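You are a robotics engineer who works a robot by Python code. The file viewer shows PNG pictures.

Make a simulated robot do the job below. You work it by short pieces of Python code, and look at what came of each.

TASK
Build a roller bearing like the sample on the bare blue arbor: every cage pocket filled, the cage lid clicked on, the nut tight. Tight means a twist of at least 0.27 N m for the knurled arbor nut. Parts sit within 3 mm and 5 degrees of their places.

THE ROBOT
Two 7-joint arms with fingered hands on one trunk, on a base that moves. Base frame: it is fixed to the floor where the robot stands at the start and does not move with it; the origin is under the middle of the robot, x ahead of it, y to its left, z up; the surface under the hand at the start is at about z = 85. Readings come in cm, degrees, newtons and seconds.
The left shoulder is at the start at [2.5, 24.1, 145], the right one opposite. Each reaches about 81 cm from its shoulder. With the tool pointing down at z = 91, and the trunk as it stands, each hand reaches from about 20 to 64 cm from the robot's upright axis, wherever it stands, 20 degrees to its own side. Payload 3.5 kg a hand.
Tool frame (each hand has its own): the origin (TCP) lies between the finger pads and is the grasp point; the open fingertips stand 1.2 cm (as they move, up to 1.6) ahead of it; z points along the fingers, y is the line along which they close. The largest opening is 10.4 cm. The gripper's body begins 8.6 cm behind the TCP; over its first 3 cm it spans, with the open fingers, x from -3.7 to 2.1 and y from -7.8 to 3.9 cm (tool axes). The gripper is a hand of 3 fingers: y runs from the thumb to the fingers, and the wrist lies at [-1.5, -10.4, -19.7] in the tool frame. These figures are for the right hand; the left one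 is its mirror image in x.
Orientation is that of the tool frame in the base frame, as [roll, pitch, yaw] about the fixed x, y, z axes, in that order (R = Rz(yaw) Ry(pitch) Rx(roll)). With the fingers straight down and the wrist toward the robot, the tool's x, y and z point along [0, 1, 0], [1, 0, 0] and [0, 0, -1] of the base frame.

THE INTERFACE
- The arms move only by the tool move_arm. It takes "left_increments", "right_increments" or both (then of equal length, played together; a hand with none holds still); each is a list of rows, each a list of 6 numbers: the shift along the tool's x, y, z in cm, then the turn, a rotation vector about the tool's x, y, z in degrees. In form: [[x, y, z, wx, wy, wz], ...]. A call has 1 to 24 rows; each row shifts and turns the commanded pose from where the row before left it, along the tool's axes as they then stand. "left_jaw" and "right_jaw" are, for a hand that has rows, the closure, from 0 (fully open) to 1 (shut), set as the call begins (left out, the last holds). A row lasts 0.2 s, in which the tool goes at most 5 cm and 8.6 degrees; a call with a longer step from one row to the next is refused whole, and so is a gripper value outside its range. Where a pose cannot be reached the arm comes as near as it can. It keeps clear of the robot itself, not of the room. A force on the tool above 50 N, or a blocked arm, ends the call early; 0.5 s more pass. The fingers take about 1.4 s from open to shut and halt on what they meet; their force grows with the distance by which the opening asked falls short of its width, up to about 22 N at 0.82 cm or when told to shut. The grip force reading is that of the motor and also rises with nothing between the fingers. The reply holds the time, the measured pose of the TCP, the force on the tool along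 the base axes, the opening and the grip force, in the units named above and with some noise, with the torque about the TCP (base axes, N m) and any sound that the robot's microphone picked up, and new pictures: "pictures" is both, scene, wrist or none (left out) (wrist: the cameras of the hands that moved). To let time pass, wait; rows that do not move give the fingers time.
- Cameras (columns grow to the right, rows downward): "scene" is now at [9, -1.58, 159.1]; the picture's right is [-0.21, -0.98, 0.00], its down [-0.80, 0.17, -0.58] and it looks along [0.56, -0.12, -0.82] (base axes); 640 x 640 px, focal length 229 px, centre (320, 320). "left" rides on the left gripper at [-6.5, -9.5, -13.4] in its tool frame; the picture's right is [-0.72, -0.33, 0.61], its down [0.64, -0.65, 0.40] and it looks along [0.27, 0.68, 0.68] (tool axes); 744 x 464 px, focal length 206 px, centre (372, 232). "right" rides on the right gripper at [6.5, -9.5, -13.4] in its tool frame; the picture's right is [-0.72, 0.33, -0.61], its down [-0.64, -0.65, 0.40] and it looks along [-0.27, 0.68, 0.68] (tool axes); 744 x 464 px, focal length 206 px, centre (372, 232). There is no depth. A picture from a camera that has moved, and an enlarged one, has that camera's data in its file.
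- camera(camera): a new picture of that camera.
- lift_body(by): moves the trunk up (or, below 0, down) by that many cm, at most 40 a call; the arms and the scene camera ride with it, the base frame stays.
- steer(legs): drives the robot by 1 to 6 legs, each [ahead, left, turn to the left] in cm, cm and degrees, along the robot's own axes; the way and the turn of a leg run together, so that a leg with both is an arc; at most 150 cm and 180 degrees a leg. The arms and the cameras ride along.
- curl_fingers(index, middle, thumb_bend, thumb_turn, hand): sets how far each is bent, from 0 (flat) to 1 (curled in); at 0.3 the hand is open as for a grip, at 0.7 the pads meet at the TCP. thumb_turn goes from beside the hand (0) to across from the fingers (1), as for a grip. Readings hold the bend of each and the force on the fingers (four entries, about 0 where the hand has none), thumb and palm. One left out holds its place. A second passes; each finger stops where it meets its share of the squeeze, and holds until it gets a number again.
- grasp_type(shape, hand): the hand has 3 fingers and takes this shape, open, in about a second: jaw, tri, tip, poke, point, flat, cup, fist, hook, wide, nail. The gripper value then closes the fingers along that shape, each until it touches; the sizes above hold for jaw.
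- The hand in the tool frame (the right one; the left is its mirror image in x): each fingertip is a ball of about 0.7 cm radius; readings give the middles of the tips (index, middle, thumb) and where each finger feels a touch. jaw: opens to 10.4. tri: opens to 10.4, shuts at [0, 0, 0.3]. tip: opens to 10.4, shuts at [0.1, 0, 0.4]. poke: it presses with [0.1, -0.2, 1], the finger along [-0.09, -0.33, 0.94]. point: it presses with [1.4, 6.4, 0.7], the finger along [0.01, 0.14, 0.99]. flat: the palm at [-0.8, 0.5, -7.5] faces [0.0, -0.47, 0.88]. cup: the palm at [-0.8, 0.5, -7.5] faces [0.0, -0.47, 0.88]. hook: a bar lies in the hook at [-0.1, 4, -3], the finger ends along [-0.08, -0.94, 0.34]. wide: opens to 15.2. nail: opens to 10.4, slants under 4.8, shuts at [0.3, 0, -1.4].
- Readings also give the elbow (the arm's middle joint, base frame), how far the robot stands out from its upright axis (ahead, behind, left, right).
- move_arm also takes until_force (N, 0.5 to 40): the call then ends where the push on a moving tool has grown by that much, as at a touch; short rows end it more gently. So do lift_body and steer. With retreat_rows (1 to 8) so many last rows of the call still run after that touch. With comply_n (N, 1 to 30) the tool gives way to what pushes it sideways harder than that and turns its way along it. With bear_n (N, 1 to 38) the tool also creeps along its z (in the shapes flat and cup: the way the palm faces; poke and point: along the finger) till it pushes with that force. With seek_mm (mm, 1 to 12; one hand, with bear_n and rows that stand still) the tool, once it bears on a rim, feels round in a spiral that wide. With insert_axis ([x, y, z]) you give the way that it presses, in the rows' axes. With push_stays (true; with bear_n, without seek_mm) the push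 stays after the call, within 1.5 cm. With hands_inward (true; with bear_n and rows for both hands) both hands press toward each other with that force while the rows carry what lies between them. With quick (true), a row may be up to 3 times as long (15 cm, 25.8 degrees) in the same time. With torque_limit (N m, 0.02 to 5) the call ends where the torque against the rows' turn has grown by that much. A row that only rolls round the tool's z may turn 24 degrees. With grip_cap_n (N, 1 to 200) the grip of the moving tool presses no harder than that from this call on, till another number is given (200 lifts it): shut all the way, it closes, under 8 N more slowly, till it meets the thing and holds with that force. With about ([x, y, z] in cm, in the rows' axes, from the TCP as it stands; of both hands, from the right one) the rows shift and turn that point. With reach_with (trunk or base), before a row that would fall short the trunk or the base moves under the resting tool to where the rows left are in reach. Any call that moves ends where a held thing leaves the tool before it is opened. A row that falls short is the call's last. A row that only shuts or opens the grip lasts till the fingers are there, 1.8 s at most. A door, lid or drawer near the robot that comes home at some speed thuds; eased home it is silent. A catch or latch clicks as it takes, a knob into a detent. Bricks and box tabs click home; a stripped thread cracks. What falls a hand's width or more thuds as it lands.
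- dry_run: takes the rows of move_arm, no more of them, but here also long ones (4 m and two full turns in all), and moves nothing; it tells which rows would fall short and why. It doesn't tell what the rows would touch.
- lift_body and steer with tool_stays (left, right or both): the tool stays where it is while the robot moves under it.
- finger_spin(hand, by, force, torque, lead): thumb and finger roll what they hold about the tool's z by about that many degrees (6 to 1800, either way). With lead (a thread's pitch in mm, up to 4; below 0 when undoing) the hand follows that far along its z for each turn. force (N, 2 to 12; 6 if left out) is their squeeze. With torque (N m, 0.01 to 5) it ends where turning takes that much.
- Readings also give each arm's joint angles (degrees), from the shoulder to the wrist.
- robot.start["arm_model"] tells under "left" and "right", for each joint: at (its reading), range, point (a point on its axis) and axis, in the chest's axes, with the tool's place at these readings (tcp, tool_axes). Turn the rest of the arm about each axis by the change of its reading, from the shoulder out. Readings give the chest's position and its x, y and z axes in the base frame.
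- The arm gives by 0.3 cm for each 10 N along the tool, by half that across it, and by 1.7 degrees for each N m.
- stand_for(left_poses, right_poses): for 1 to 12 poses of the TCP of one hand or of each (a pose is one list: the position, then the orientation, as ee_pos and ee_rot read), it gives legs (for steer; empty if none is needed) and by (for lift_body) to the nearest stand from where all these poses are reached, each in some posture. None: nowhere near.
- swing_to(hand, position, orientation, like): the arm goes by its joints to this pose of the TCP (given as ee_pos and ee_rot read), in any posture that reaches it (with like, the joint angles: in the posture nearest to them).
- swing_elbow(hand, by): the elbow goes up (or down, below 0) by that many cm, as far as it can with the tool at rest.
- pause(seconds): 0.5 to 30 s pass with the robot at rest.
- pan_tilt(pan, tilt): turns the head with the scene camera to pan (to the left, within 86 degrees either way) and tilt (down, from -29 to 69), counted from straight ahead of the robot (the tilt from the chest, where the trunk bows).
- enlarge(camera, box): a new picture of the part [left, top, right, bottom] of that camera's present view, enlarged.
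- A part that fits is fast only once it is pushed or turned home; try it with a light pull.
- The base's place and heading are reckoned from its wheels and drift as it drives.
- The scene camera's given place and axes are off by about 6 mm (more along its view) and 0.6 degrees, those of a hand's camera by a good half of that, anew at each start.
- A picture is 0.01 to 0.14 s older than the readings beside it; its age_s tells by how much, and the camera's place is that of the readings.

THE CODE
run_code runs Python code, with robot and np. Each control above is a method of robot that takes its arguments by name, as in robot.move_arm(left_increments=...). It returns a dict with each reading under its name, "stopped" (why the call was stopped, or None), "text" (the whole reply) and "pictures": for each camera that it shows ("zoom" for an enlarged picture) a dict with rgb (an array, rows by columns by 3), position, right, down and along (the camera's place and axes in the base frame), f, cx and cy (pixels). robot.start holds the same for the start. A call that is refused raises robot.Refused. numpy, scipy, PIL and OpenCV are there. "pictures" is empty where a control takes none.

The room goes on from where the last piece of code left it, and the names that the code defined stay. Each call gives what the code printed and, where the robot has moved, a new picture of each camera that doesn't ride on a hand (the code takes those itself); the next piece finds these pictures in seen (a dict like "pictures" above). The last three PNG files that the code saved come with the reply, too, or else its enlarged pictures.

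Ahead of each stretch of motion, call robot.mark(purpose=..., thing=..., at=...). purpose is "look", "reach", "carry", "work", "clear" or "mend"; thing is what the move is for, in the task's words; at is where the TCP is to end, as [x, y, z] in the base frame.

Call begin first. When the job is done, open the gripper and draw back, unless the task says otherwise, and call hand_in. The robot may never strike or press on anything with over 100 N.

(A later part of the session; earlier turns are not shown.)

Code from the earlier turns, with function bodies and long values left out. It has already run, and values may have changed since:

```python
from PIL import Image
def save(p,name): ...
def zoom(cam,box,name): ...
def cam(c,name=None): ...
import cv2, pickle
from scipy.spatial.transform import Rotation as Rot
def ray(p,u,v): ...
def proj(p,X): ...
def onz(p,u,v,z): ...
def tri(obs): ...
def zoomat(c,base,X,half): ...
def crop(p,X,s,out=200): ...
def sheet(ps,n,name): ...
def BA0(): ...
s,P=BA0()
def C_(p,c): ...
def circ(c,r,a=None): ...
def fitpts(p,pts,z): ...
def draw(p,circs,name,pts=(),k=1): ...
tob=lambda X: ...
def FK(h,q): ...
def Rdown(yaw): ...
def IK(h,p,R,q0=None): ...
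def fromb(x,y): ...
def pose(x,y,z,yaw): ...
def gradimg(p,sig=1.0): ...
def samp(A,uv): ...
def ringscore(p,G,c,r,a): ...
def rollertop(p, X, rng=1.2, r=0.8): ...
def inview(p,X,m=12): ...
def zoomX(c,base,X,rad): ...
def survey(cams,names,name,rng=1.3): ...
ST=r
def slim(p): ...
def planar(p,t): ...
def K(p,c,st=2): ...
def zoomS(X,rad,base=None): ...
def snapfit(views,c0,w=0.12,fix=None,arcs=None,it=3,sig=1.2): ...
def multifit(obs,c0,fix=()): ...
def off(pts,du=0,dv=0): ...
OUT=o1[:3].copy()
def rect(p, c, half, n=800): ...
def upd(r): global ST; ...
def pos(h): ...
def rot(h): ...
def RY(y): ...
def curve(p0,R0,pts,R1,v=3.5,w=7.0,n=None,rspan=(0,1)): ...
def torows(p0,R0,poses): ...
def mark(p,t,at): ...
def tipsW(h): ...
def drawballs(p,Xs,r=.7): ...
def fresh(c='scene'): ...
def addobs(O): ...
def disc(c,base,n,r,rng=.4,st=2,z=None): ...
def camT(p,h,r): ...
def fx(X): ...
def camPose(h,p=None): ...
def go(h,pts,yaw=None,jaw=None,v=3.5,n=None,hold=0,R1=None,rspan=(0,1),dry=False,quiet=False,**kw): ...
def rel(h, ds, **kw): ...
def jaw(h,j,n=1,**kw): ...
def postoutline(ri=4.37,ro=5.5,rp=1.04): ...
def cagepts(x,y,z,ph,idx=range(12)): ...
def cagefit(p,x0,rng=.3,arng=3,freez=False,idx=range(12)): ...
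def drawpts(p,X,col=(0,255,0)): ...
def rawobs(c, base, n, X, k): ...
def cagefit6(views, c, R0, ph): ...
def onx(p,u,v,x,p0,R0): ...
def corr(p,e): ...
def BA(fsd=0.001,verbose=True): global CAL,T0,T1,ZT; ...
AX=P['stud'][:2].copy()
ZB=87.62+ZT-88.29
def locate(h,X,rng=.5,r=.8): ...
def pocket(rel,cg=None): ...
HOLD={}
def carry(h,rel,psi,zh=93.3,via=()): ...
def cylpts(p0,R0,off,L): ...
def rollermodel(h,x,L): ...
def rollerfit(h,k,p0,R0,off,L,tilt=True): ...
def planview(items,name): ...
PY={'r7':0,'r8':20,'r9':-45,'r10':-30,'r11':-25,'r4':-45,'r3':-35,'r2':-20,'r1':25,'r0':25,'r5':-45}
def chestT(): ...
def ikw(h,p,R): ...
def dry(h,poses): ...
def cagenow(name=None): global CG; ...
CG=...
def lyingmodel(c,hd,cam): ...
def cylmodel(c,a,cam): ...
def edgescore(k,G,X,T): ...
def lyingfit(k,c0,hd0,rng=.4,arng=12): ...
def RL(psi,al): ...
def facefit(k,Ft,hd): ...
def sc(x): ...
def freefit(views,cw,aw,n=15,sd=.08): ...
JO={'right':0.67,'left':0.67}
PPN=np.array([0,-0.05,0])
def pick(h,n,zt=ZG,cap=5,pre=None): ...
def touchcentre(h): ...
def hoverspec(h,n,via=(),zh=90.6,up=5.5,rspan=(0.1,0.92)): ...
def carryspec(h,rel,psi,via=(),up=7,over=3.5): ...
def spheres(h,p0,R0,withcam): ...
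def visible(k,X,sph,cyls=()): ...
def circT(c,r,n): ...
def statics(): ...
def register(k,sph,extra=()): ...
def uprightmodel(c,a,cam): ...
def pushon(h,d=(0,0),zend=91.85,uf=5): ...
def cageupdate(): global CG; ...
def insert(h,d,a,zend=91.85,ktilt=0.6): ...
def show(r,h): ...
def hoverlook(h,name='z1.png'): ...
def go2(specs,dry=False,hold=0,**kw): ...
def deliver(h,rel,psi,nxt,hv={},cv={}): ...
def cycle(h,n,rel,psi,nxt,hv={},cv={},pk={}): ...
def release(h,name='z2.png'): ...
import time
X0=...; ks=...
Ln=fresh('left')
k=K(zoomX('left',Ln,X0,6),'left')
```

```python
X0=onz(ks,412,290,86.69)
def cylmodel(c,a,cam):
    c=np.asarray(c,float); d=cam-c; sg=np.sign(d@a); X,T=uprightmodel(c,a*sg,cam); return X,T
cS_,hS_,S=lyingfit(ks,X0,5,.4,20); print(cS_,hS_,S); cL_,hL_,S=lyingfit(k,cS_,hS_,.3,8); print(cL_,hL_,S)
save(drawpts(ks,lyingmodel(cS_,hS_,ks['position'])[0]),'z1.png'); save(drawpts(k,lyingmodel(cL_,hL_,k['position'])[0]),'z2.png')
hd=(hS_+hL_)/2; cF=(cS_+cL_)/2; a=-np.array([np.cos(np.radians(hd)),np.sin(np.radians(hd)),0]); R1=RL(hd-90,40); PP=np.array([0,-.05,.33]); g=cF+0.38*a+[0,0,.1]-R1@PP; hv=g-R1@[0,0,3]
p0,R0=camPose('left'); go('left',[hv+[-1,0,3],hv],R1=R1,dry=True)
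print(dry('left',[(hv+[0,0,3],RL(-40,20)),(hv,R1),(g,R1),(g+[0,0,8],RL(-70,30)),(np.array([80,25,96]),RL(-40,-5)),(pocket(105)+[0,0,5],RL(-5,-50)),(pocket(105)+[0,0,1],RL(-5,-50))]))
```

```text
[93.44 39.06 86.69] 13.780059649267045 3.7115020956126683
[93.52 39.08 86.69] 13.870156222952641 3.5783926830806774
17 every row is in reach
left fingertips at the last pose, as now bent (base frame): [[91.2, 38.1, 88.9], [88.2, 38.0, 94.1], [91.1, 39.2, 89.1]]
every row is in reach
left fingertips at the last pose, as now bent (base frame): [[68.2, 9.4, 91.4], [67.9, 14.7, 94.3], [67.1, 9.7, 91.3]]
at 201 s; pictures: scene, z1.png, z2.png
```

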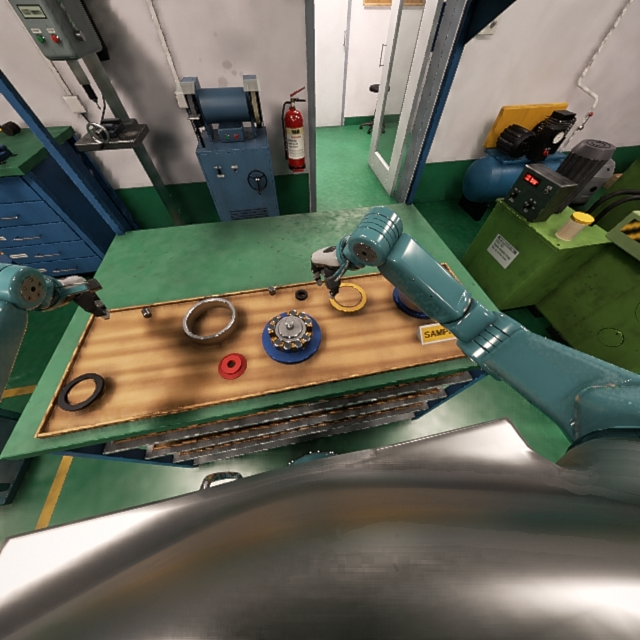

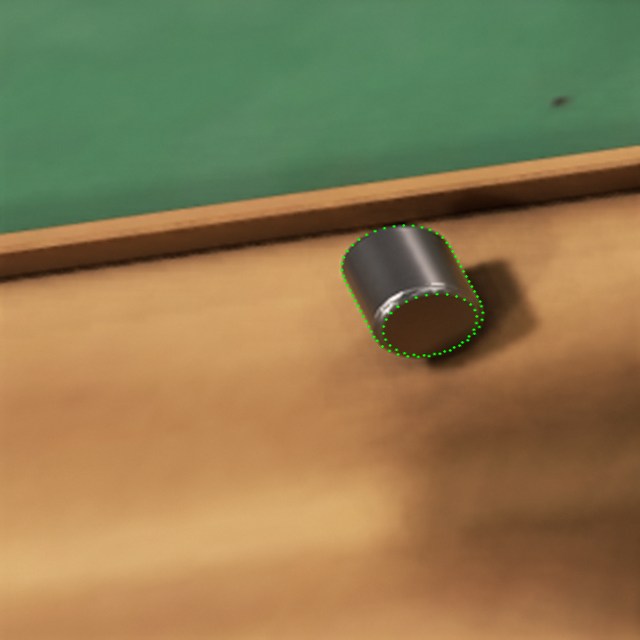

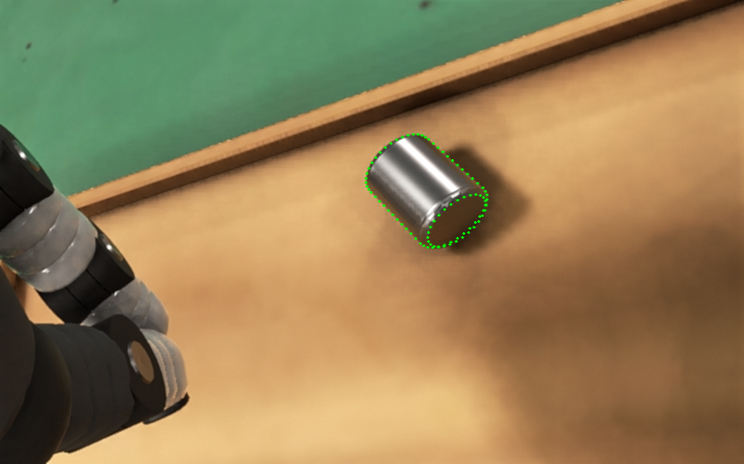

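```python
mark('mend','fallen roller',g)
pr=camPose('right')[0]; R9=RY(PY['r9']); g9=np.array([*P['r9'][:2],90.6])-R9@PPN
sp={'left':dict(pts=[hv+[-1,0,3],hv],R1=R1,jaw=0.62,rspan=(0,.95)),'right':dict(pts=[[70,-32,98.5],g9+[0,0,6],g9],R1=R9,rspan=(0,.92))}
r=go2(sp,hold=1)
Ln=fresh('left'); Sn=fresh('scene'); p0,R0=camPose('left',Ln); k=K(zoomX('left',Ln,cF,4),'left'); ks=zoomS(cF,5,Sn)
c3,h3,S=lyingfit(k,cF,hd,.4,8); print(c3,h3,S)
save(drawpts(k,lyingmodel(c3,h3,k['position'])[0]),'z2.png'); save(drawpts(ks,lyingmodel(cF,hd,ks['position'])[0]),'z3.png')
```

```text
t 204.7 left [91.09, 38.43, 89.4] [-179.9, -39.9, 13.9] F [0.6, 0.2, -0.1] w 3.76 tips [[-0.09, 2.66, 0.4], [0.88, -0.44, -4.68], [0.08, -2.75, 0.3]] ff [0.0, 0.0, 0.0, 0.0, 0.0, 0.1] touch None q [36.8, 56.3, -42.6, 87.4, 62.4, -31.0, -55.1]
   cam-pose [91.11 38.55 89.27] err [ 0.07  0.13 -0.07] rot err [0.11 0.09 0.3 ]
t 204.7 right [68.39, -47.36, 90.56] [-179.7, 0.0, 39.9] F [-0.3, 0.1, 0.3] w 3.38 tips [[0.07, 2.47, 0.43], [-0.89, -0.29, -4.7], [-0.1, -2.65, 0.25]] ff [0.0, 0.0, 0.1, 0.1, 0.0, 0.1] touch None q [43.9, 40.5, -17.8, 65.7, 23.2, -67.5, 34.0]
   cam-pose [ 68.35 -47.36  90.44] err [-0.15  0.15 -0.16] rot err [ 0.14  0.14 -0.18]
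[93.36 39.14 86.69] 13.026847460745417 3.241400459118702
at 205 s; pictures: scene, z2.png, z3.png
```

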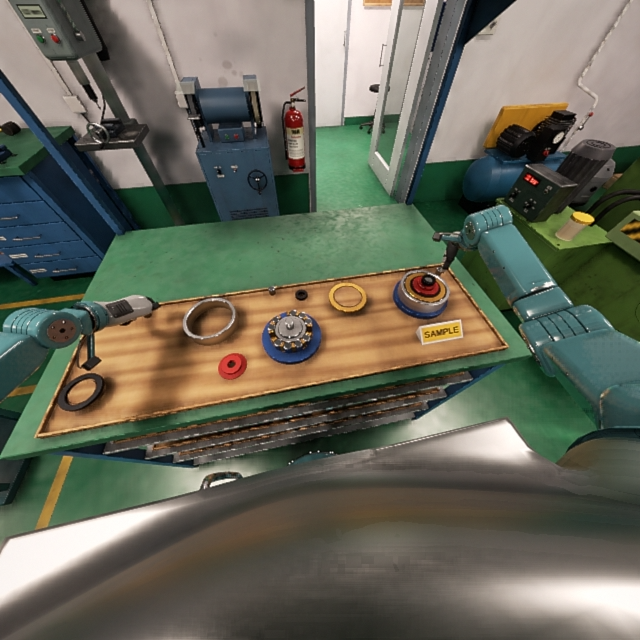

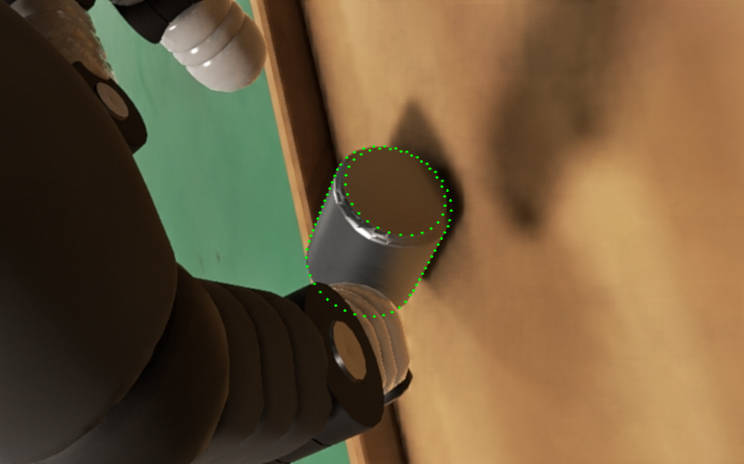

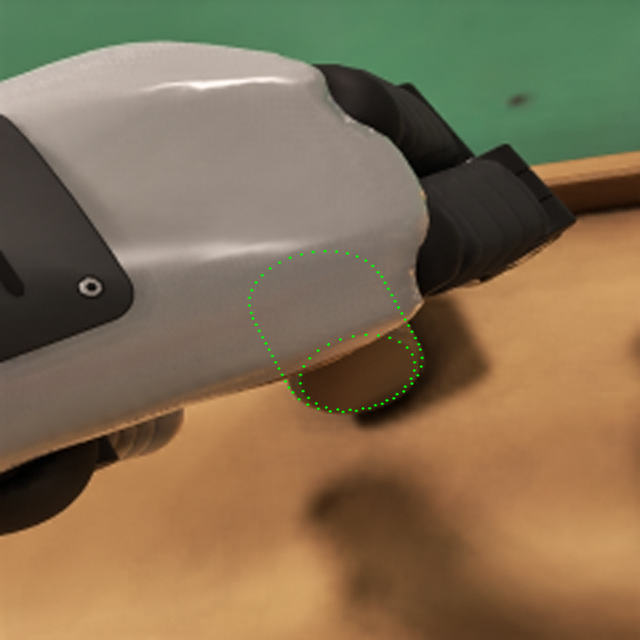

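```python
cm=(c3+cF)/2; g=cm+0.38*a+[0,0,.06]-R1@PP; print(g)
r=go('left',[g],R1=R1,v=1.0,until_force=4)
r=jaw('left',1.0,n=3,grip_cap_n=3.5)
Ln=fresh('left'); p0,R0=camPose('left',Ln); k=K(zoomX('left',Ln,cF,3),'left')
c3,h3,S=lyingfit(k,cm,hd,.3,8); print(c3,h3,S); save(drawpts(k,lyingmodel(c3,h3,k['position'])[0]),'z2.png')
aa=-np.array([np.cos(np.radians(h3)),np.sin(np.radians(h3)),0]); cT=R0.T@(c3-p0); aT=R0.T@aa; print('centre',cT,'axis',aT,'pinch below top',(cT+1.2*aT-np.array([0,0,.33]))@aT)
```

```text
[92.85 38.92 87.  ]
t 206.5 left [92.92, 38.77, 87.11] [179.7, -40.0, 13.8] F [0.5, -0.6, -0.8] w 3.76 tips [[-0.09, 2.66, 0.4], [0.88, -0.44, -4.68], [0.08, -2.75, 0.3]] ff [0.0, 0.0, 0.1, 0.0, 0.0, 0.1] touch None q [38.8, 52.7, -44.4, 78.5, 69.9, -28.1, -65.8]
   cam-pose [92.9  38.91 87.23] err [ 0.04 -0.    0.23] rot err [-0.17 -0.14 -0.08]
t 208.2 left [92.89, 38.76, 87.11] [180.0, -40.1, 13.7] F [-0.6, 0.7, 1.3] w 1.25 tips [[-0.1, 1.37, 0.46], [0.84, -0.39, -5.19], [-0.04, -1.63, 0.34]] ff [3.8, 0.0, 0.0, 0.1, 3.9, 0.0] touch [[-0.12, 0.85, 0.51], None, [-0.01, -1.14, 0.3]] q [38.8, 52.7, -44.4, 78.7, 69.6, -28.2, -65.4]
[93.28 38.9  86.69] 9.987101155189324 1.8754497892131488
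centre [-0.05  0.1   0.68] axis [-0.76 -0.07 -0.64] pinch below top 1.0063969176417613
at 208 s; pictures: scene, z2.png
```

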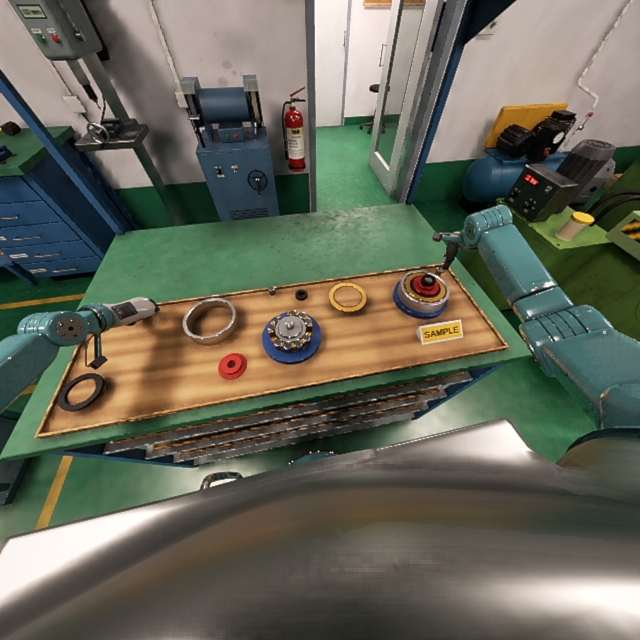

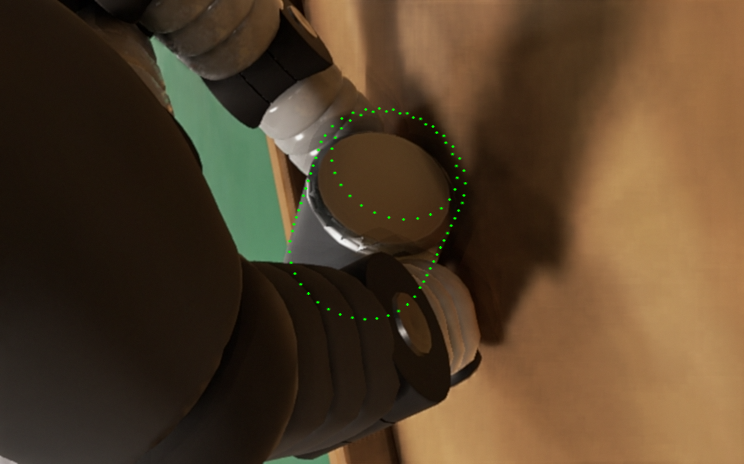

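```python
r=jaw('left',0.72)
r=rel('left',[-0.24*a+[0,0,-.12],[0,0,0]])
r=jaw('left',1.0,n=3,grip_cap_n=3.5)
Ln=fresh('left'); p0,R0=camPose('left',Ln); k=K(zoomX('left',Ln,p0+R0@[0,0,.33],3),'left'); save(k,'z2.png')
print(k['cx'],k['cy'],k['f'])
```

```text
t 209.9 left [92.89, 38.75, 87.1] [180.0, -40.1, 13.7] F [-0.4, 0.2, 0.4] w 2.94 tips [[-0.05, 2.18, 0.35], [0.91, -0.39, -4.63], [0.02, -2.33, 0.28]] ff [0.0, 0.0, 0.0, 0.0, 0.0, 0.0] touch None q [38.8, 52.7, -44.4, 78.6, 69.6, -28.2, -65.4]
t 210.5 left [93.18, 38.86, 86.85] [180.0, -40.1, 13.7] F [-1.2, -0.2, 0.2] w 2.94 tips [[-0.05, 2.18, 0.35], [0.91, -0.39, -4.63], [0.02, -2.33, 0.28]] ff [0.0, 0.1, 0.0, 0.0, 0.8, 0.0] touch [None, None, [-0.3, -2.61, 1.31]] q [39.3, 52.1, -44.5, 77.5, 70.6, -28.2, -66.8]
   cam-pose [93.15 38.95 87.  ]
t 212.1 left [93.17, 38.85, 86.83] [180.0, -40.1, 13.7] F [0.2, -1.2, 0.6] w 1.75 tips [[-0.13, 1.6, 0.46], [0.88, -0.4, -5.23], [-0.02, -1.44, 0.34]] ff [3.7, 0.0, 0.0, 0.0, 3.7, 0.1] touch [[-0.22, 1.1, 0.42], None, [0.03, -1.07, 0.33]] q [39.3, 52.1, -44.5, 77.5, 70.6, -28.1, -66.8]
312.0 -53.0 1237.4999626183444
at 212 s; pictures: scene, z2.png
```

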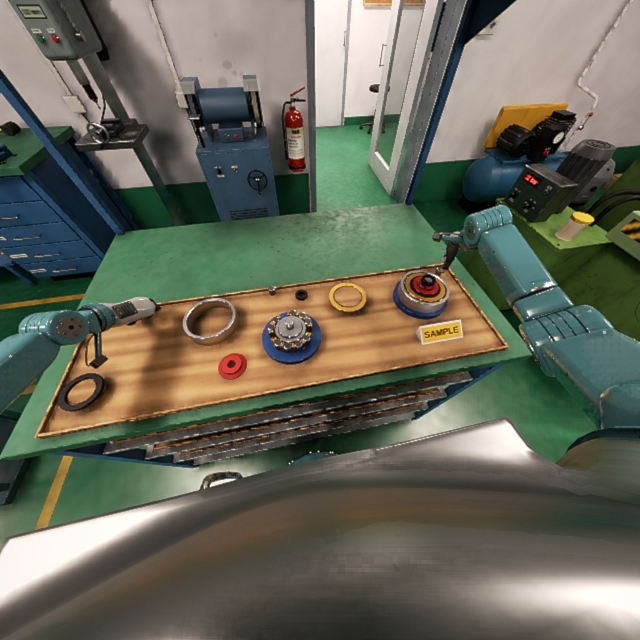

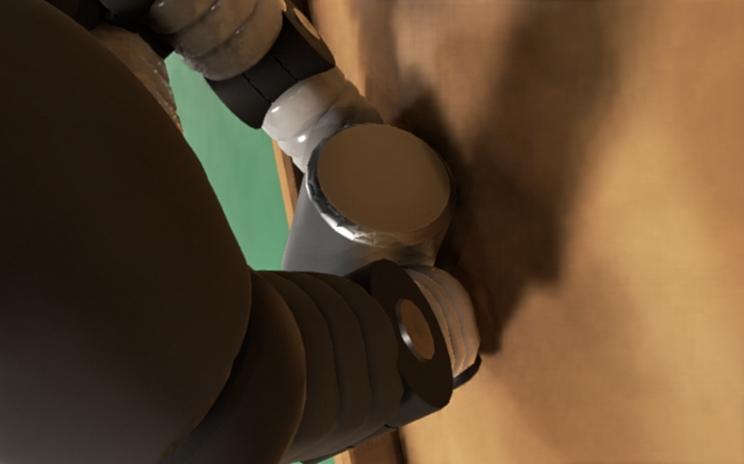

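```python
o=R0.T@(k['position']-p0); d=R0.T@ray(k,384,178); aT=R0.T@a
Fy=o+d*(0.07-o[1])/d[1]; Fz=R0.T@(onz(k,384,178,86.69)-p0); print(Fy,Fz,aT)
pin=np.array([-.08,.07,.38]); print('depth',(Fy-pin)@aT,(Fz-pin)@aT,'perp',(Fy-pin)@(R0.T@[0,0,1]))
dep=((Fy-pin)@aT+(Fz-pin)@aT)/2
if dep>0.7:
    cT=pin+(dep-1.2)*aT
    R1=RL(-5,-50); nz=R1@aT; R1=Rot.from_rotvec(np.cross(nz,[0,0,1])).as_matrix()@R1
    pk=pocket(105); botT=cT-1.2*aT; g=pk+[0,0,.55]-R1@botT
    go('left',[p0+[0,0,9],[78,24,96],g+[0,0,3.5],g],R1=R1,rspan=(.06,.95),n=23,dry=True)
    mark('carry','roller',g-[0,0,1.2])
    r=go('left',[p0+[0,0,9],[78,24,96],g+[0,0,3.5],g],R1=R1,rspan=(.06,.95),n=23,hold=1)
```

```text
[-0.82  0.07 -0.4 ] [-0.77  0.16 -0.27] [-0.76  0.   -0.64]
depth 1.0719358883133263 0.9409187839528711 perp 0.11634522355821833
23 every row is in reach
left fingertips at the last pose, as now bent (base frame): [[69.2, 9.7, 92.4], [67.7, 14.9, 95.3], [66.1, 10.2, 92.4]]
t 214.7 left [84.31, 30.17, 95.8] [165.9, -7.5, 41.1] F [0.4, 0.1, -0.4] w 0.88 tips [[-0.16, 1.23, 0.47], [0.88, -0.35, -4.78], [-0.01, -1.06, 0.33]] ff [0.1, 0.0, 0.1, 0.0, 0.1, 0.1] touch None q [34.9, 56.1, -33.8, 105.9, 57.1, -46.7, -3.5]
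   > stopped in row 11 (left hand): the held thing left the tool; the commanded pose is now the measured one
   cam-pose [84.33 30.28 95.97] err [16.53 19.93  3.34] rot err [ 45.46 -38.7  -34.53]
at 215 s; pictures: scene
```

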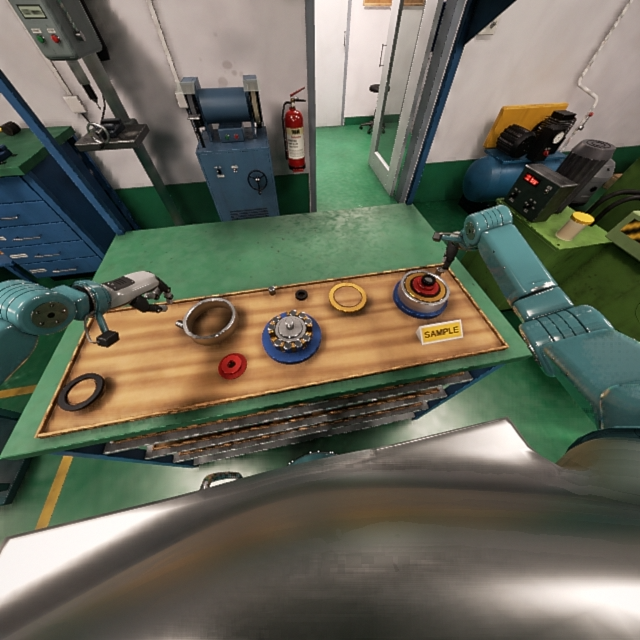

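```python
time.sleep(1.5)
Sn=fresh('scene'); X0=onz(K(Sn,'scene'),180,324,86.69); ks=zoomS(X0,7,Sn); save(ks,'z1.png'); print(X0)
Ln=fresh('left'); k=K(zoomX('left',Ln,X0,5),'left'); save(k,'z2.png')
oS2=zoomS(fx(OUT)-[0,0,1],9,Sn); print(snapfit([oS2],[*fx(OUT),6.69],w=.1,fix=(2,3)),fx(OUT))
save(zoomS([*AX,89.5],7.5,Sn),'z3.png')
```

```text
[85.28 31.09 86.69]
[81.67 22.87 89.32  6.69  0.01 78.  ] [81.74 22.8  89.32]
at 215 s; pictures: z1.png, z2.png, z3.png
```

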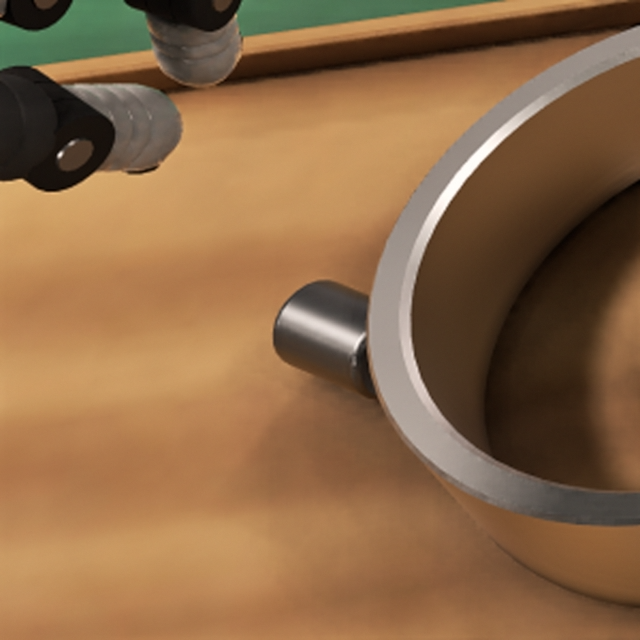

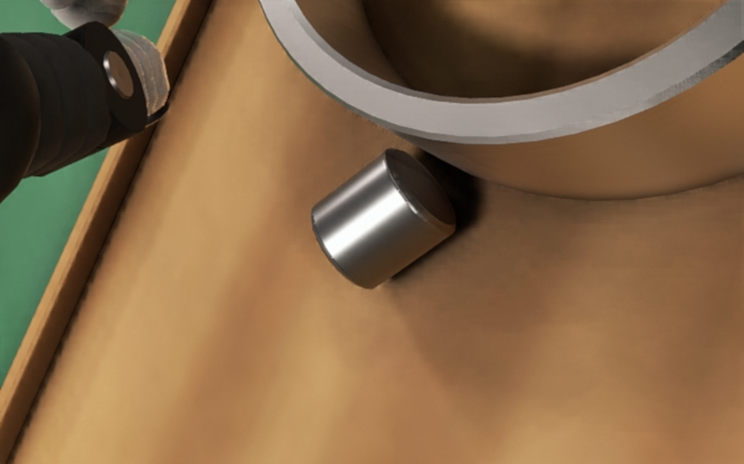

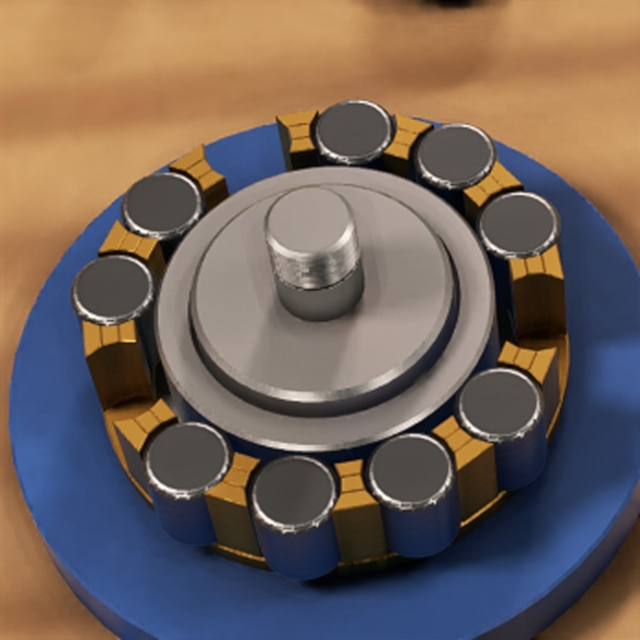

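```python
X0=onz(k,383,218,86.69); cL_,hL_,S=lyingfit(k,X0,40,.4,24); print(cL_,hL_,S); cS_,hS_,S=lyingfit(ks,cL_,hL_,.2,8); print(cS_,hS_,S)
save(drawpts(ks,lyingmodel(cS_,hS_,ks['position'])[0]),'z1.png'); save(drawpts(k,lyingmodel(cL_,hL_,k['position'])[0]),'z2.png')
hd=(hS_+hL_)/2; cF=(cS_+cL_)/2; a=np.array([np.cos(np.radians(hd)),np.sin(np.radians(hd)),0]); OUTC=np.array([81.68,22.86])
R1=RL(hd-90,-50); g=cF+0.33*a+[0,0,.03]-R1@PP
for nm,t,rr in [('index',(0,2.2,.4),.8),('index dip',(-.2,2.6,-1.5),1.1),('thumb',(0,-2.35,.3),.9),('thumb ip',(0,-3.2,-2),1.2),('mid',(.9,1,-3.2),1.),('mid pip',(1,3.3,-3.8),1.1)]:
    X=g+R1@np.array(t); print(nm,X,'gap to ring',round(np.linalg.norm(X[:2]-OUTC)-6.75-rr,2),'above tray',round(X[2]-rr-85.69,2))
hv=g-R1@[0,0,3]; p0,R0=camPose('left'); go('left',[hv+[0,0,3],hv],R1=R1,dry=True)
for rel_,psi in [(-105,-30),(105,-5)]:
  for al in (40,):
    print(dry('left',[(hv,R1),(g,R1),(g+[0,0,8],RL(hd-90,-30)),(pocket(rel_)+[0,0,7],RL(psi,al)),(pocket(rel_)+[0,0,1],RL(psi,al))]))
```

```text
[85.03 30.78 86.69] 39.13502971457798 3.1122991092987586
[84.92 30.75 86.69] 39.64332667153721 2.5487521165447973
index [86.62 29.2  86.67] gap to ring 0.49 above tray 0.18
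index dip [87.9  29.73 88.05] gap to ring 1.42 above tray 1.26
thumb [83.79 32.77 86.74] gap to ring 2.48 above tray 0.15
thumb ip [84.61 34.54 88.22] gap to ring 4.09 above tray 1.33
mid [88.43 32.25 88.3 ] gap to ring 3.81 above tray 1.61
mid pip [90.3  30.8  88.61] gap to ring 3.87 above tray 1.82
11 left hand would fall short: row 9, 10 (row 9: the arm is stretched; short by 0.8 cm and 6.0 degrees; the last pose is in reach with the trunk moved by -20.0 cm; with reach_with the robot looks for a place from which the rows are in reach)
left fingertips at the last pose, as now bent (base frame): [[87.4, 31.5, 88.7], [90.2, 35.3, 91.2], [86.5, 32.9, 88.7]]
left hand would fall short: row 1, 2, 3 (row 1: the arm is stretched; short by 1.6 cm and 11.0 degrees; another posture of the arm reaches the last pose; with reach_with the robot looks for a place from which the rows are in reach)
left fingertips at the last pose, as now bent (base frame): [[66.0, 0.4, 91.2], [63.6, -1.1, 95.8], [64.5, 1.3, 91.3]]
left hand would fall short: row 1, 2, 3 (row 1: the arm is stretched; short by 1.6 cm and 11.0 degrees; another posture of the arm reaches the last pose; with reach_with the robot looks for a place from which the rows are in reach)
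left fingertips at the last pose, as now bent (base frame): [[68.6, 10.0, 91.2], [67.1, 7.6, 95.7], [66.9, 10.2, 91.3]]
at 215 s; pictures: scene, z1.png, z2.png
```

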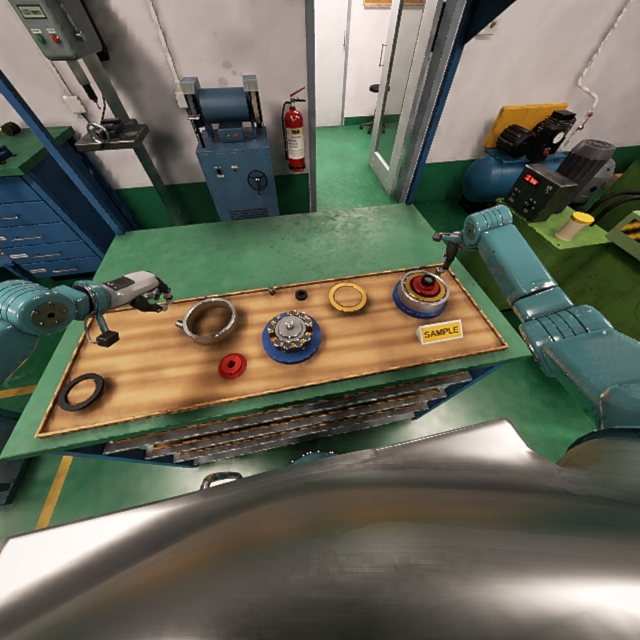

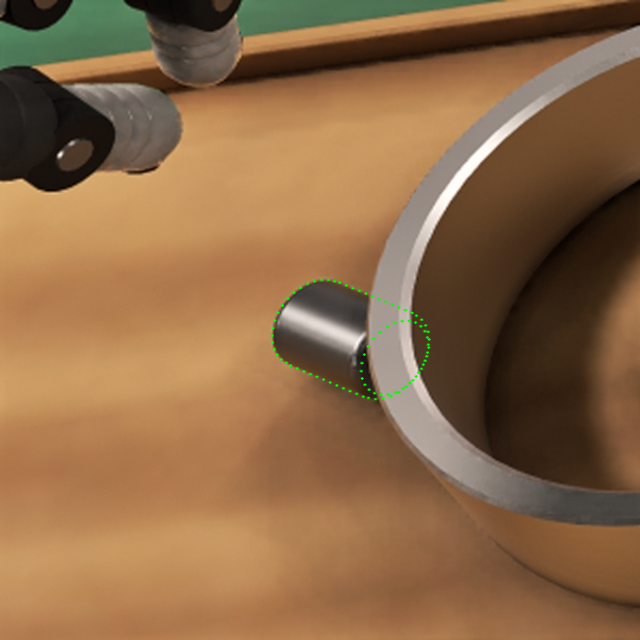

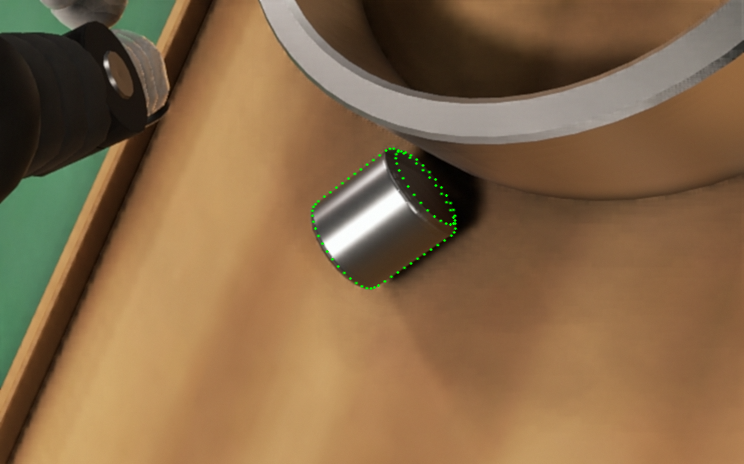

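```python
for al in (-42,-36,-30):
    R1=RL(hd-90,al); g=cF+0.33*a+[0,0,.03]-R1@PP; hv=g-R1@[0,0,3]
    print(al,[(np.round(q),round(e,2)) for q,e in [ikw('left',x,R1) for x in (hv,g)]],dry('left',[(hv,R1),(g,R1),(g+[0,0,5],R1)]).split('fingertips')[0])
    for psi in (-60,-45,-30,-10):
        R2=RL(psi,90+al); q,e=ikw('left',pocket(-105)+[0,0,1.2],R2); print('    ',psi,np.round(q),round(e,2),dry('left',[(np.array([75,15,97.]),RL(psi,20)),(pocket(-105)+[0,0,7],R2),(pocket(-105)+[0,0,1],R2)]).split('fingertips')[0][:150])
```

```text
-42 [(array([ 68.,  27., -41.,  11., 104., -83., -53.]), np.float64(1.25)), (array([ 65.,  26., -36.,  11., 100., -82., -54.]), np.float64(0.74))] left hand would fall short: row 1, 2 (row 1: the arm is stretched; short by 0.8 cm and 5.0 degrees; another posture of the arm reaches the last pose; with reach_with the robot looks for a place from which the rows are in reach)
left 
     -60 [ 41.  -4. -78.  97. -23. -96.  13.] 0.0 every row is in reach
left 
     -45 [  41.  -12.  -76.   86.  -27. -104.   20.] 0.0 every row is in reach
left 
     -30 [  47.  -20.  -78.   71.  -21. -112.   33.] 0.0 every row is in reach
left 
     -10 [  45.  -20.  -70.   67.  -25. -112.   41.] 4.44 left hand would fall short: row 2, 3 (row 2: joint 2, 6 at its end (1 is at the shoulder); short by 2.0 cm and 3.0 degrees; no clear posture reaches t
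-36 [(array([ 63.,  27., -20.,  20.,  82., -84., -50.]), np.float64(0.0)), (array([ 57.,  28., -21.,  29.,  85., -81., -47.]), np.float64(0.0))] every row is in reach
left 
     -60 [ 36.  -6. -76.  95. -33. -94.   8.] 0.0 every row is in reach
left 
     -45 [  40.  -14.  -78.   81.  -32. -104.   19.] 0.0 every row is in reach
left 
     -30 [  47.  -20.  -80.   69.  -24. -112.   31.] 0.84 every row is in reach
left 
     -10 [  43.  -20.  -71.   67.  -30. -112.   36.] 5.47 left hand would fall short: row 2, 3 (row 2: joint 2, 6 at its end (1 is at the shoulder); short by 3.2 cm and 6.0 degrees; no clear posture reaches t
-30 [(array([ 54.,  33., -25.,  43.,  86., -79., -39.]), np.float64(0.0)), (array([ 50.,  32., -25.,  45.,  86., -76., -40.]), np.float64(0.0))] every row is in reach
left 
     -60 [ 36.  -7. -80.  91. -37. -94.   8.] 0.0 every row is in reach
left 
     -45 [  36.  -17.  -77.   77.  -41. -102.   14.] 0.0 every row is in reach
left 
     -30 [  46.  -20.  -82.   68.  -28. -112.   28.] 1.71 left hand would fall short: row 2, 3 (row 2: joint 2, 6 at its end (1 is at the shoulder); short by 1.4 cm and 3.0 degrees; no clear posture reaches t
     -10 [  41.  -20.  -71.   66.  -35. -112.   32.] 6.43 left hand would fall short: row 2, 3 (row 2: joint 2, 6 at its end (1 is at the shoulder); short by 4.3 cm and 10.0 degrees; no clear posture reaches
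at 215 s; pictures: scene
```

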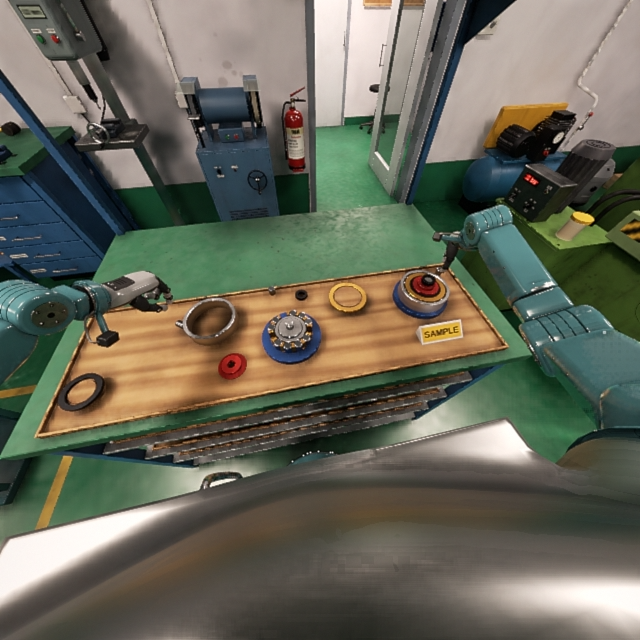

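```python
R1=RL(hd-90,-33); g=cF+0.35*a+[0,0,.08]-R1@PP; hv=g-R1@[0,0,2.6]
mark('mend','fallen roller',g)
r=go('left',[hv+[0,.5,2.5],hv],R1=R1,jaw=0.71,rspan=(0,.9),hold=1)
Ln=fresh('left'); Sn=fresh('scene'); p0,R0=camPose('left',Ln); k=K(zoomX('left',Ln,cF,4),'left'); ks=zoomS(cF+[0,0,1],5,Sn)
c3,h3,S=lyingfit(k,cF,hd,.4,4); print(c3,h3,S)
tw=p0+np.array(ST['left_fingertips'])@R0.T
save(drawpts(k,lyingmodel(c3,h3,k['position'])[0]),'z2.png'); save(drawballs(drawpts(ks,lyingmodel(cF,hd,ks['position'])[0]),tw),'z3.png')
```

```text
t 217.2 left [86.46, 31.89, 89.26] [-179.9, 33.1, 39.2] F [0.3, -0.4, 0.2] w 3.0 tips [[-0.05, 2.24, 0.41], [0.9, -0.4, -4.66], [0.01, -2.29, 0.26]] ff [0.0, 0.1, 0.1, 0.1, 0.1, 0.1] touch None q [59.0, 33.1, -36.0, 34.3, 96.8, -78.1, -43.7]
   cam-pose [86.41 32.02 89.21] err [-0.1   0.06 -0.02] rot err [ 0.06  0.21 -0.23]
[84.93 30.69 86.69] 40.15714740536302 2.3668213729033485
at 217 s; pictures: scene, z2.png, z3.png
```

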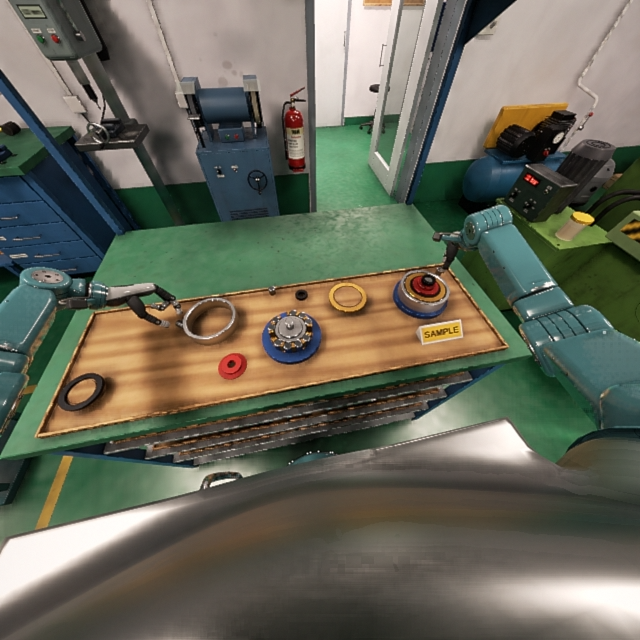

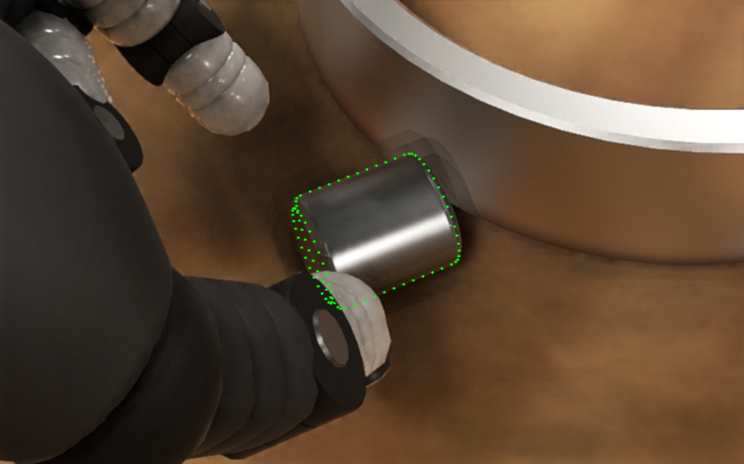

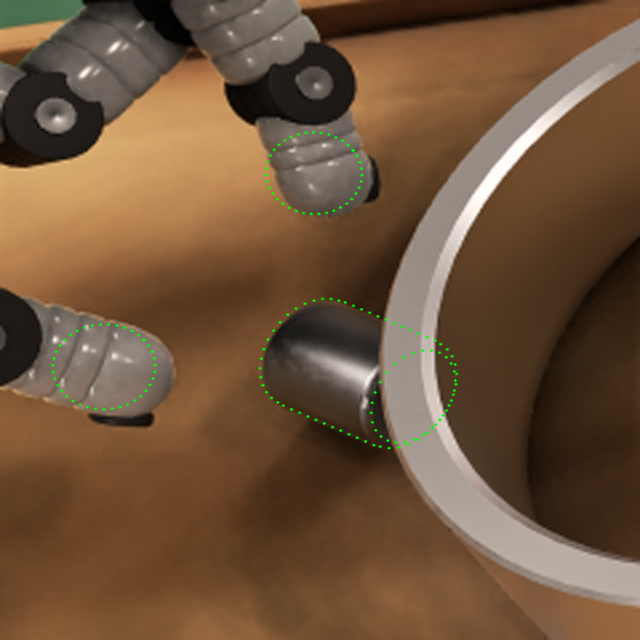

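```python
g=c3+0.35*a+[0,0,.03]-R1@PP
r=go('left',[g],R1=R1,v=0.9,until_force=4)
r=jaw('left',1.0,n=3,grip_cap_n=6)
def inhand(cg,ag,name):
    Ln=fresh('left'); Sn=fresh('scene'); p0,R0=camPose('left',Ln); k=K(zoomX('left',Ln,p0+R0@[0,0,.4],3),'left'); ks=zoomS(p0+R0@[0,0,.4],4,Sn)
    A=np.concatenate([k['rgb'],cv2.resize(ks['rgb'],(464,464),interpolation=cv2.INTER_AREA)],1); Image.fromarray(A).save(name); return k,ks,p0,R0
k,ks,p0,R0=inhand(None,None,'z1.png'); c4,h4,S=lyingfit(k,c3,hd,.25,4); print(c4,h4,S); cT=R0.T@(c4-p0); aT=R0.T@np.array([np.cos(np.radians(h4)),np.sin(np.radians(h4)),0]); print(cT,aT)
r=rel('left',[0.15*a+[0,0,.3],0.2*a+[0,0,.6],0.2*a+[0,0,.7],0.1*a+[0,0,.4],[0,0,0],[0,0,0]])
k,ks,p0,R0=inhand(None,None,'z2.png')
```

```text
t 218.9 left [85.45, 30.89, 87.06] [179.9, 33.1, 39.2] F [-0.2, -0.3, 0.4] w 3.01 tips [[-0.05, 2.24, 0.41], [0.9, -0.4, -4.66], [0.01, -2.29, 0.26]] ff [0.0, 0.0, 0.0, 0.1, 0.1, 0.0] touch None q [55.0, 32.9, -35.4, 37.9, 96.6, -74.9, -42.9]
   cam-pose [85.44 30.9  87.07] err [ 0.07 -0.09  0.07] rot err [ 0.01 -0.12  0.04]
t 220.6 left [85.45, 30.89, 87.07] [179.9, 33.1, 39.2] F [-0.6, -0.5, 0.4] w 1.52 tips [[-0.05, 1.43, 0.36], [0.76, -0.31, -5.39], [-0.06, -1.59, 0.3]] ff [5.7, 0.0, 0.0, 0.0, 5.5, 0.0] touch [[-0.01, 1.02, 0.35], None, [-0.02, -1.01, 0.26]] q [55.0, 32.9, -35.4, 37.9, 96.6, -75.0, -43.0]
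[84.99 30.43 86.69] 38.264361337281656 1.6956070378547439
[-0.34  0.07  0.69] [ 0.84  0.02 -0.54]
t 221.9 left [85.98, 31.34, 89.08] [179.9, 32.9, 39.4] F [-0.1, 0.2, -1.3] w 1.52 tips [[-0.05, 1.43, 0.36], [0.76, -0.17, -5.73], [-0.06, -1.59, 0.3]] ff [5.5, 0.0, 0.0, 0.0, 5.5, 0.0] touch [[-0.03, 1.06, 0.41], None, [0.01, -1.02, 0.25]] q [56.5, 34.1, -35.1, 39.4, 96.3, -76.6, -40.9]
   cam-pose [86.01 31.42 89.02]
at 222 s; pictures: scene, z1.png, z2.png
```

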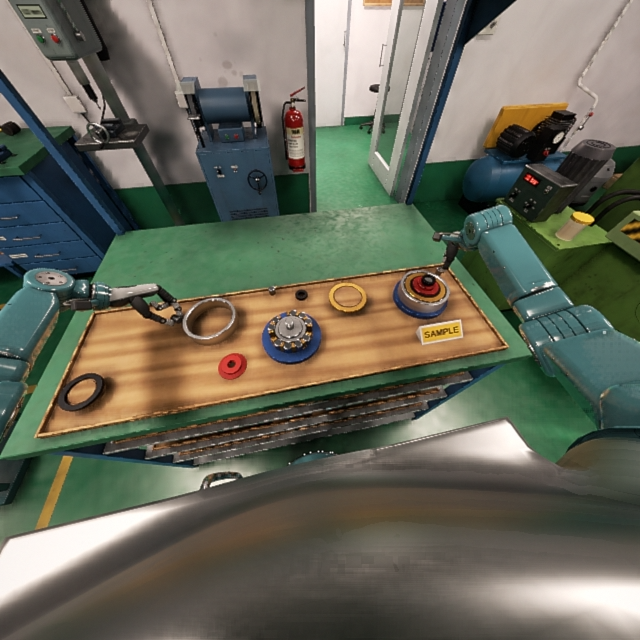

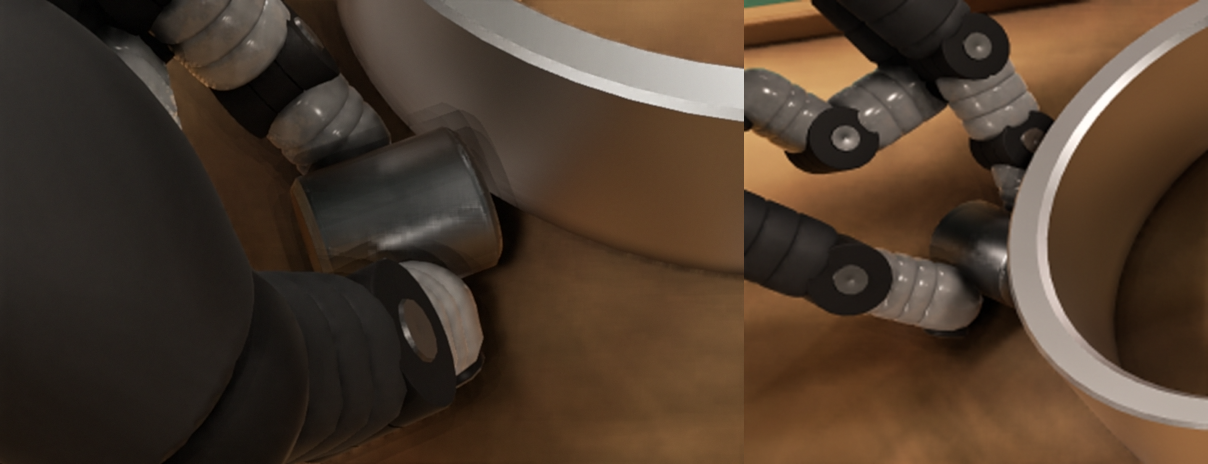

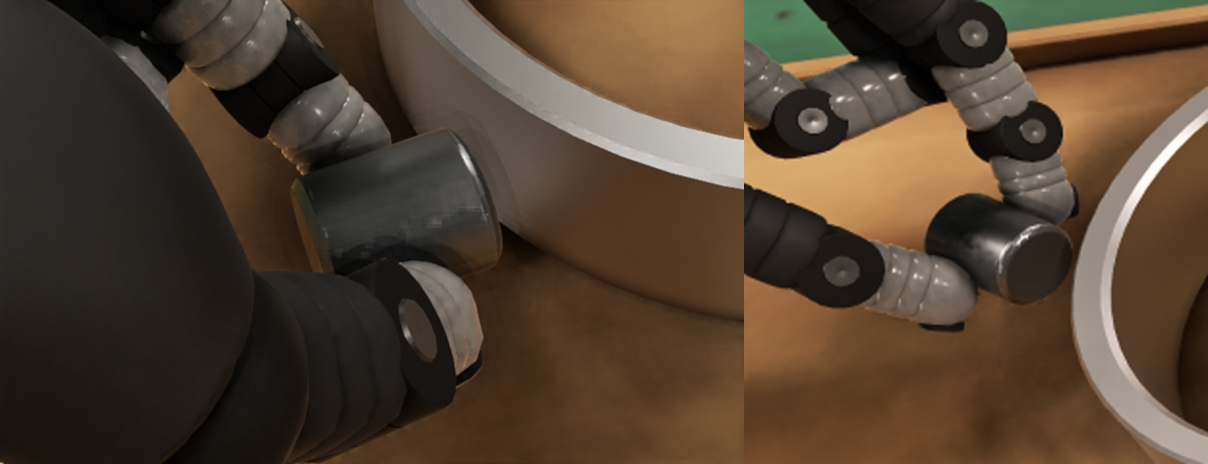

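```python
c,aw,S=freefit([k,ks],p0+R0@cT,R0@aT,n=20); cT=R0.T@(c-p0); aT=R0.T@aw; print(cT,aT,S,'depth',(cT+1.2*aT-np.array([-.03,0,.33]))@aT)
save(drawpts(k,cylmodel(c,aw,k['position'])[0],(255,0,255)),'z1.png')
R2=RL(-52,57); nz=R2@aT; R2=Rot.from_rotvec(np.cross(nz,[0,0,1])).as_matrix()@R2
pk=pocket(-105); botT=cT-1.2*aT; g=pk+[0,0,.55]-R2@botT
poses=curve(p0,R0,[p0+[.5,1,6],[77,17,96],[64,5,98],g+[-.3,-.5,3.5],g],R2,n=40,rspan=(.1,.9))
P_=np.array([p for p,_ in poses]); print(np.c_[P_[::3],np.linalg.norm(P_[::3,:2]-AX,axis=1)])
rows=torows(p0,R0,poses)
print(robot.dry_run(left_increments=torows(p0,R0,poses[1::2]))['text'])
c_,A_=chestT(); q,e=ikw('left',g,R2); print(np.round(q),[c_+A_@x for x in FK('left',q)[2]][3:6])
```

```text
[-0.26  0.05  0.61] [ 0.84  0.   -0.54] 2.4716186089218435 depth 0.8503612684677712
[[86.02 31.43 89.11 32.09]
 [86.06 31.53 90.46 32.19]
 [85.47 30.66 93.16 31.15]
 [83.51 27.53 95.07 27.46]
 [81.26 23.91 95.56 23.2 ]
 [78.84 20.36 95.84 18.91]
 [76.2  16.98 96.18 14.63]
 [73.34 13.79 96.57 10.38]
 [70.29 10.8  97.03  6.29]
 [67.26  7.77 97.43  2.75]
 [64.73  4.32 97.49  3.09]
 [64.59  0.99 95.91  5.14]
 [64.86  0.54 93.59  5.36]
 [64.93  0.61 92.8   5.25]]
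every row is in reach
left fingertips at the last pose, as now bent (base frame): [[66.0, -0.5, 92.7], [61.2, -2.1, 96.7], [64.0, 1.9, 92.7]]
[  58.  -11.  -97.   87.  -10. -109.   31.] [array([ 56.04,  25.28, 106.6 ]), array([ 54.25,  16.26, 104.83]), array([ 46.07,  -0.81, 104.75])]
at 222 s; pictures: scene, z1.png
```

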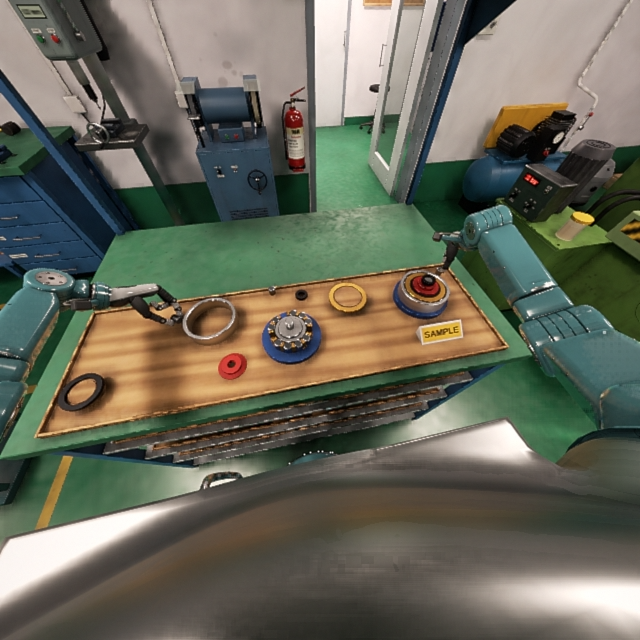

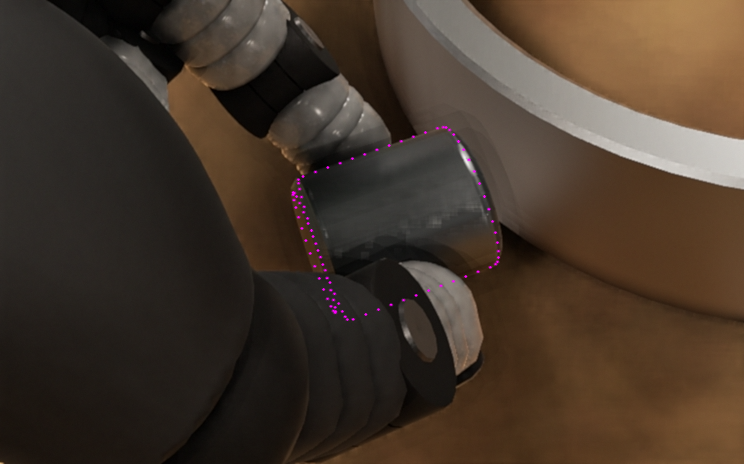

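```python
mark('carry','roller',g-[0,0,1.1])
r=go('left',[p0+[.5,1.5,6],[76,19,96],[64,5,97.6],g+[-.3,-.5,3.2],g],R1=R2,n=24,rspan=(.1,.92))
if r['stopped'] is None:
    cageupdate(); pk=pocket(-105)
    Ln=fresh('left'); Sn=fresh('scene'); p0,R0=camPose('left',Ln); k=K(zoomX('left',Ln,pk+[0,0,1],4),'left'); ks=zoomS(pk+[0,0,1],5,Sn)
    cw=p0+R0@cT; aw=R0@aT
    save(drawpts(drawpts(k,cylmodel(cw,aw,k['position'])[0],(255,0,255)),statics()[0]),'z1.png'); save(drawpts(drawpts(ks,cylmodel(cw,aw,ks['position'])[0],(255,0,255)),cagepts(*CG)[0]),'z2.png')
```

```text
t 225.4 left [71.37, 13.31, 97.01] [179.0, -22.5, 38.9] F [0.4, -0.4, -0.5] w 0.02 tips [[-0.07, 0.76, 0.48], [0.99, -0.44, -4.79], [-0.01, -1.0, 0.33]] ff [0.1, 0.0, 0.0, 0.0, 0.0, 0.0] touch None q [54.5, 27.2, -65.5, 122.0, 19.1, -92.8, 29.2]
   > heard: thud
   > stopped in row 16 (left hand): the held thing left the tool; the commanded pose is now the measured one
   cam-pose [71.16 13.44 96.75] err [ 6.23 12.83  3.95] rot err [-22.    26.78   0.15]
at 225 s; pictures: scene
```

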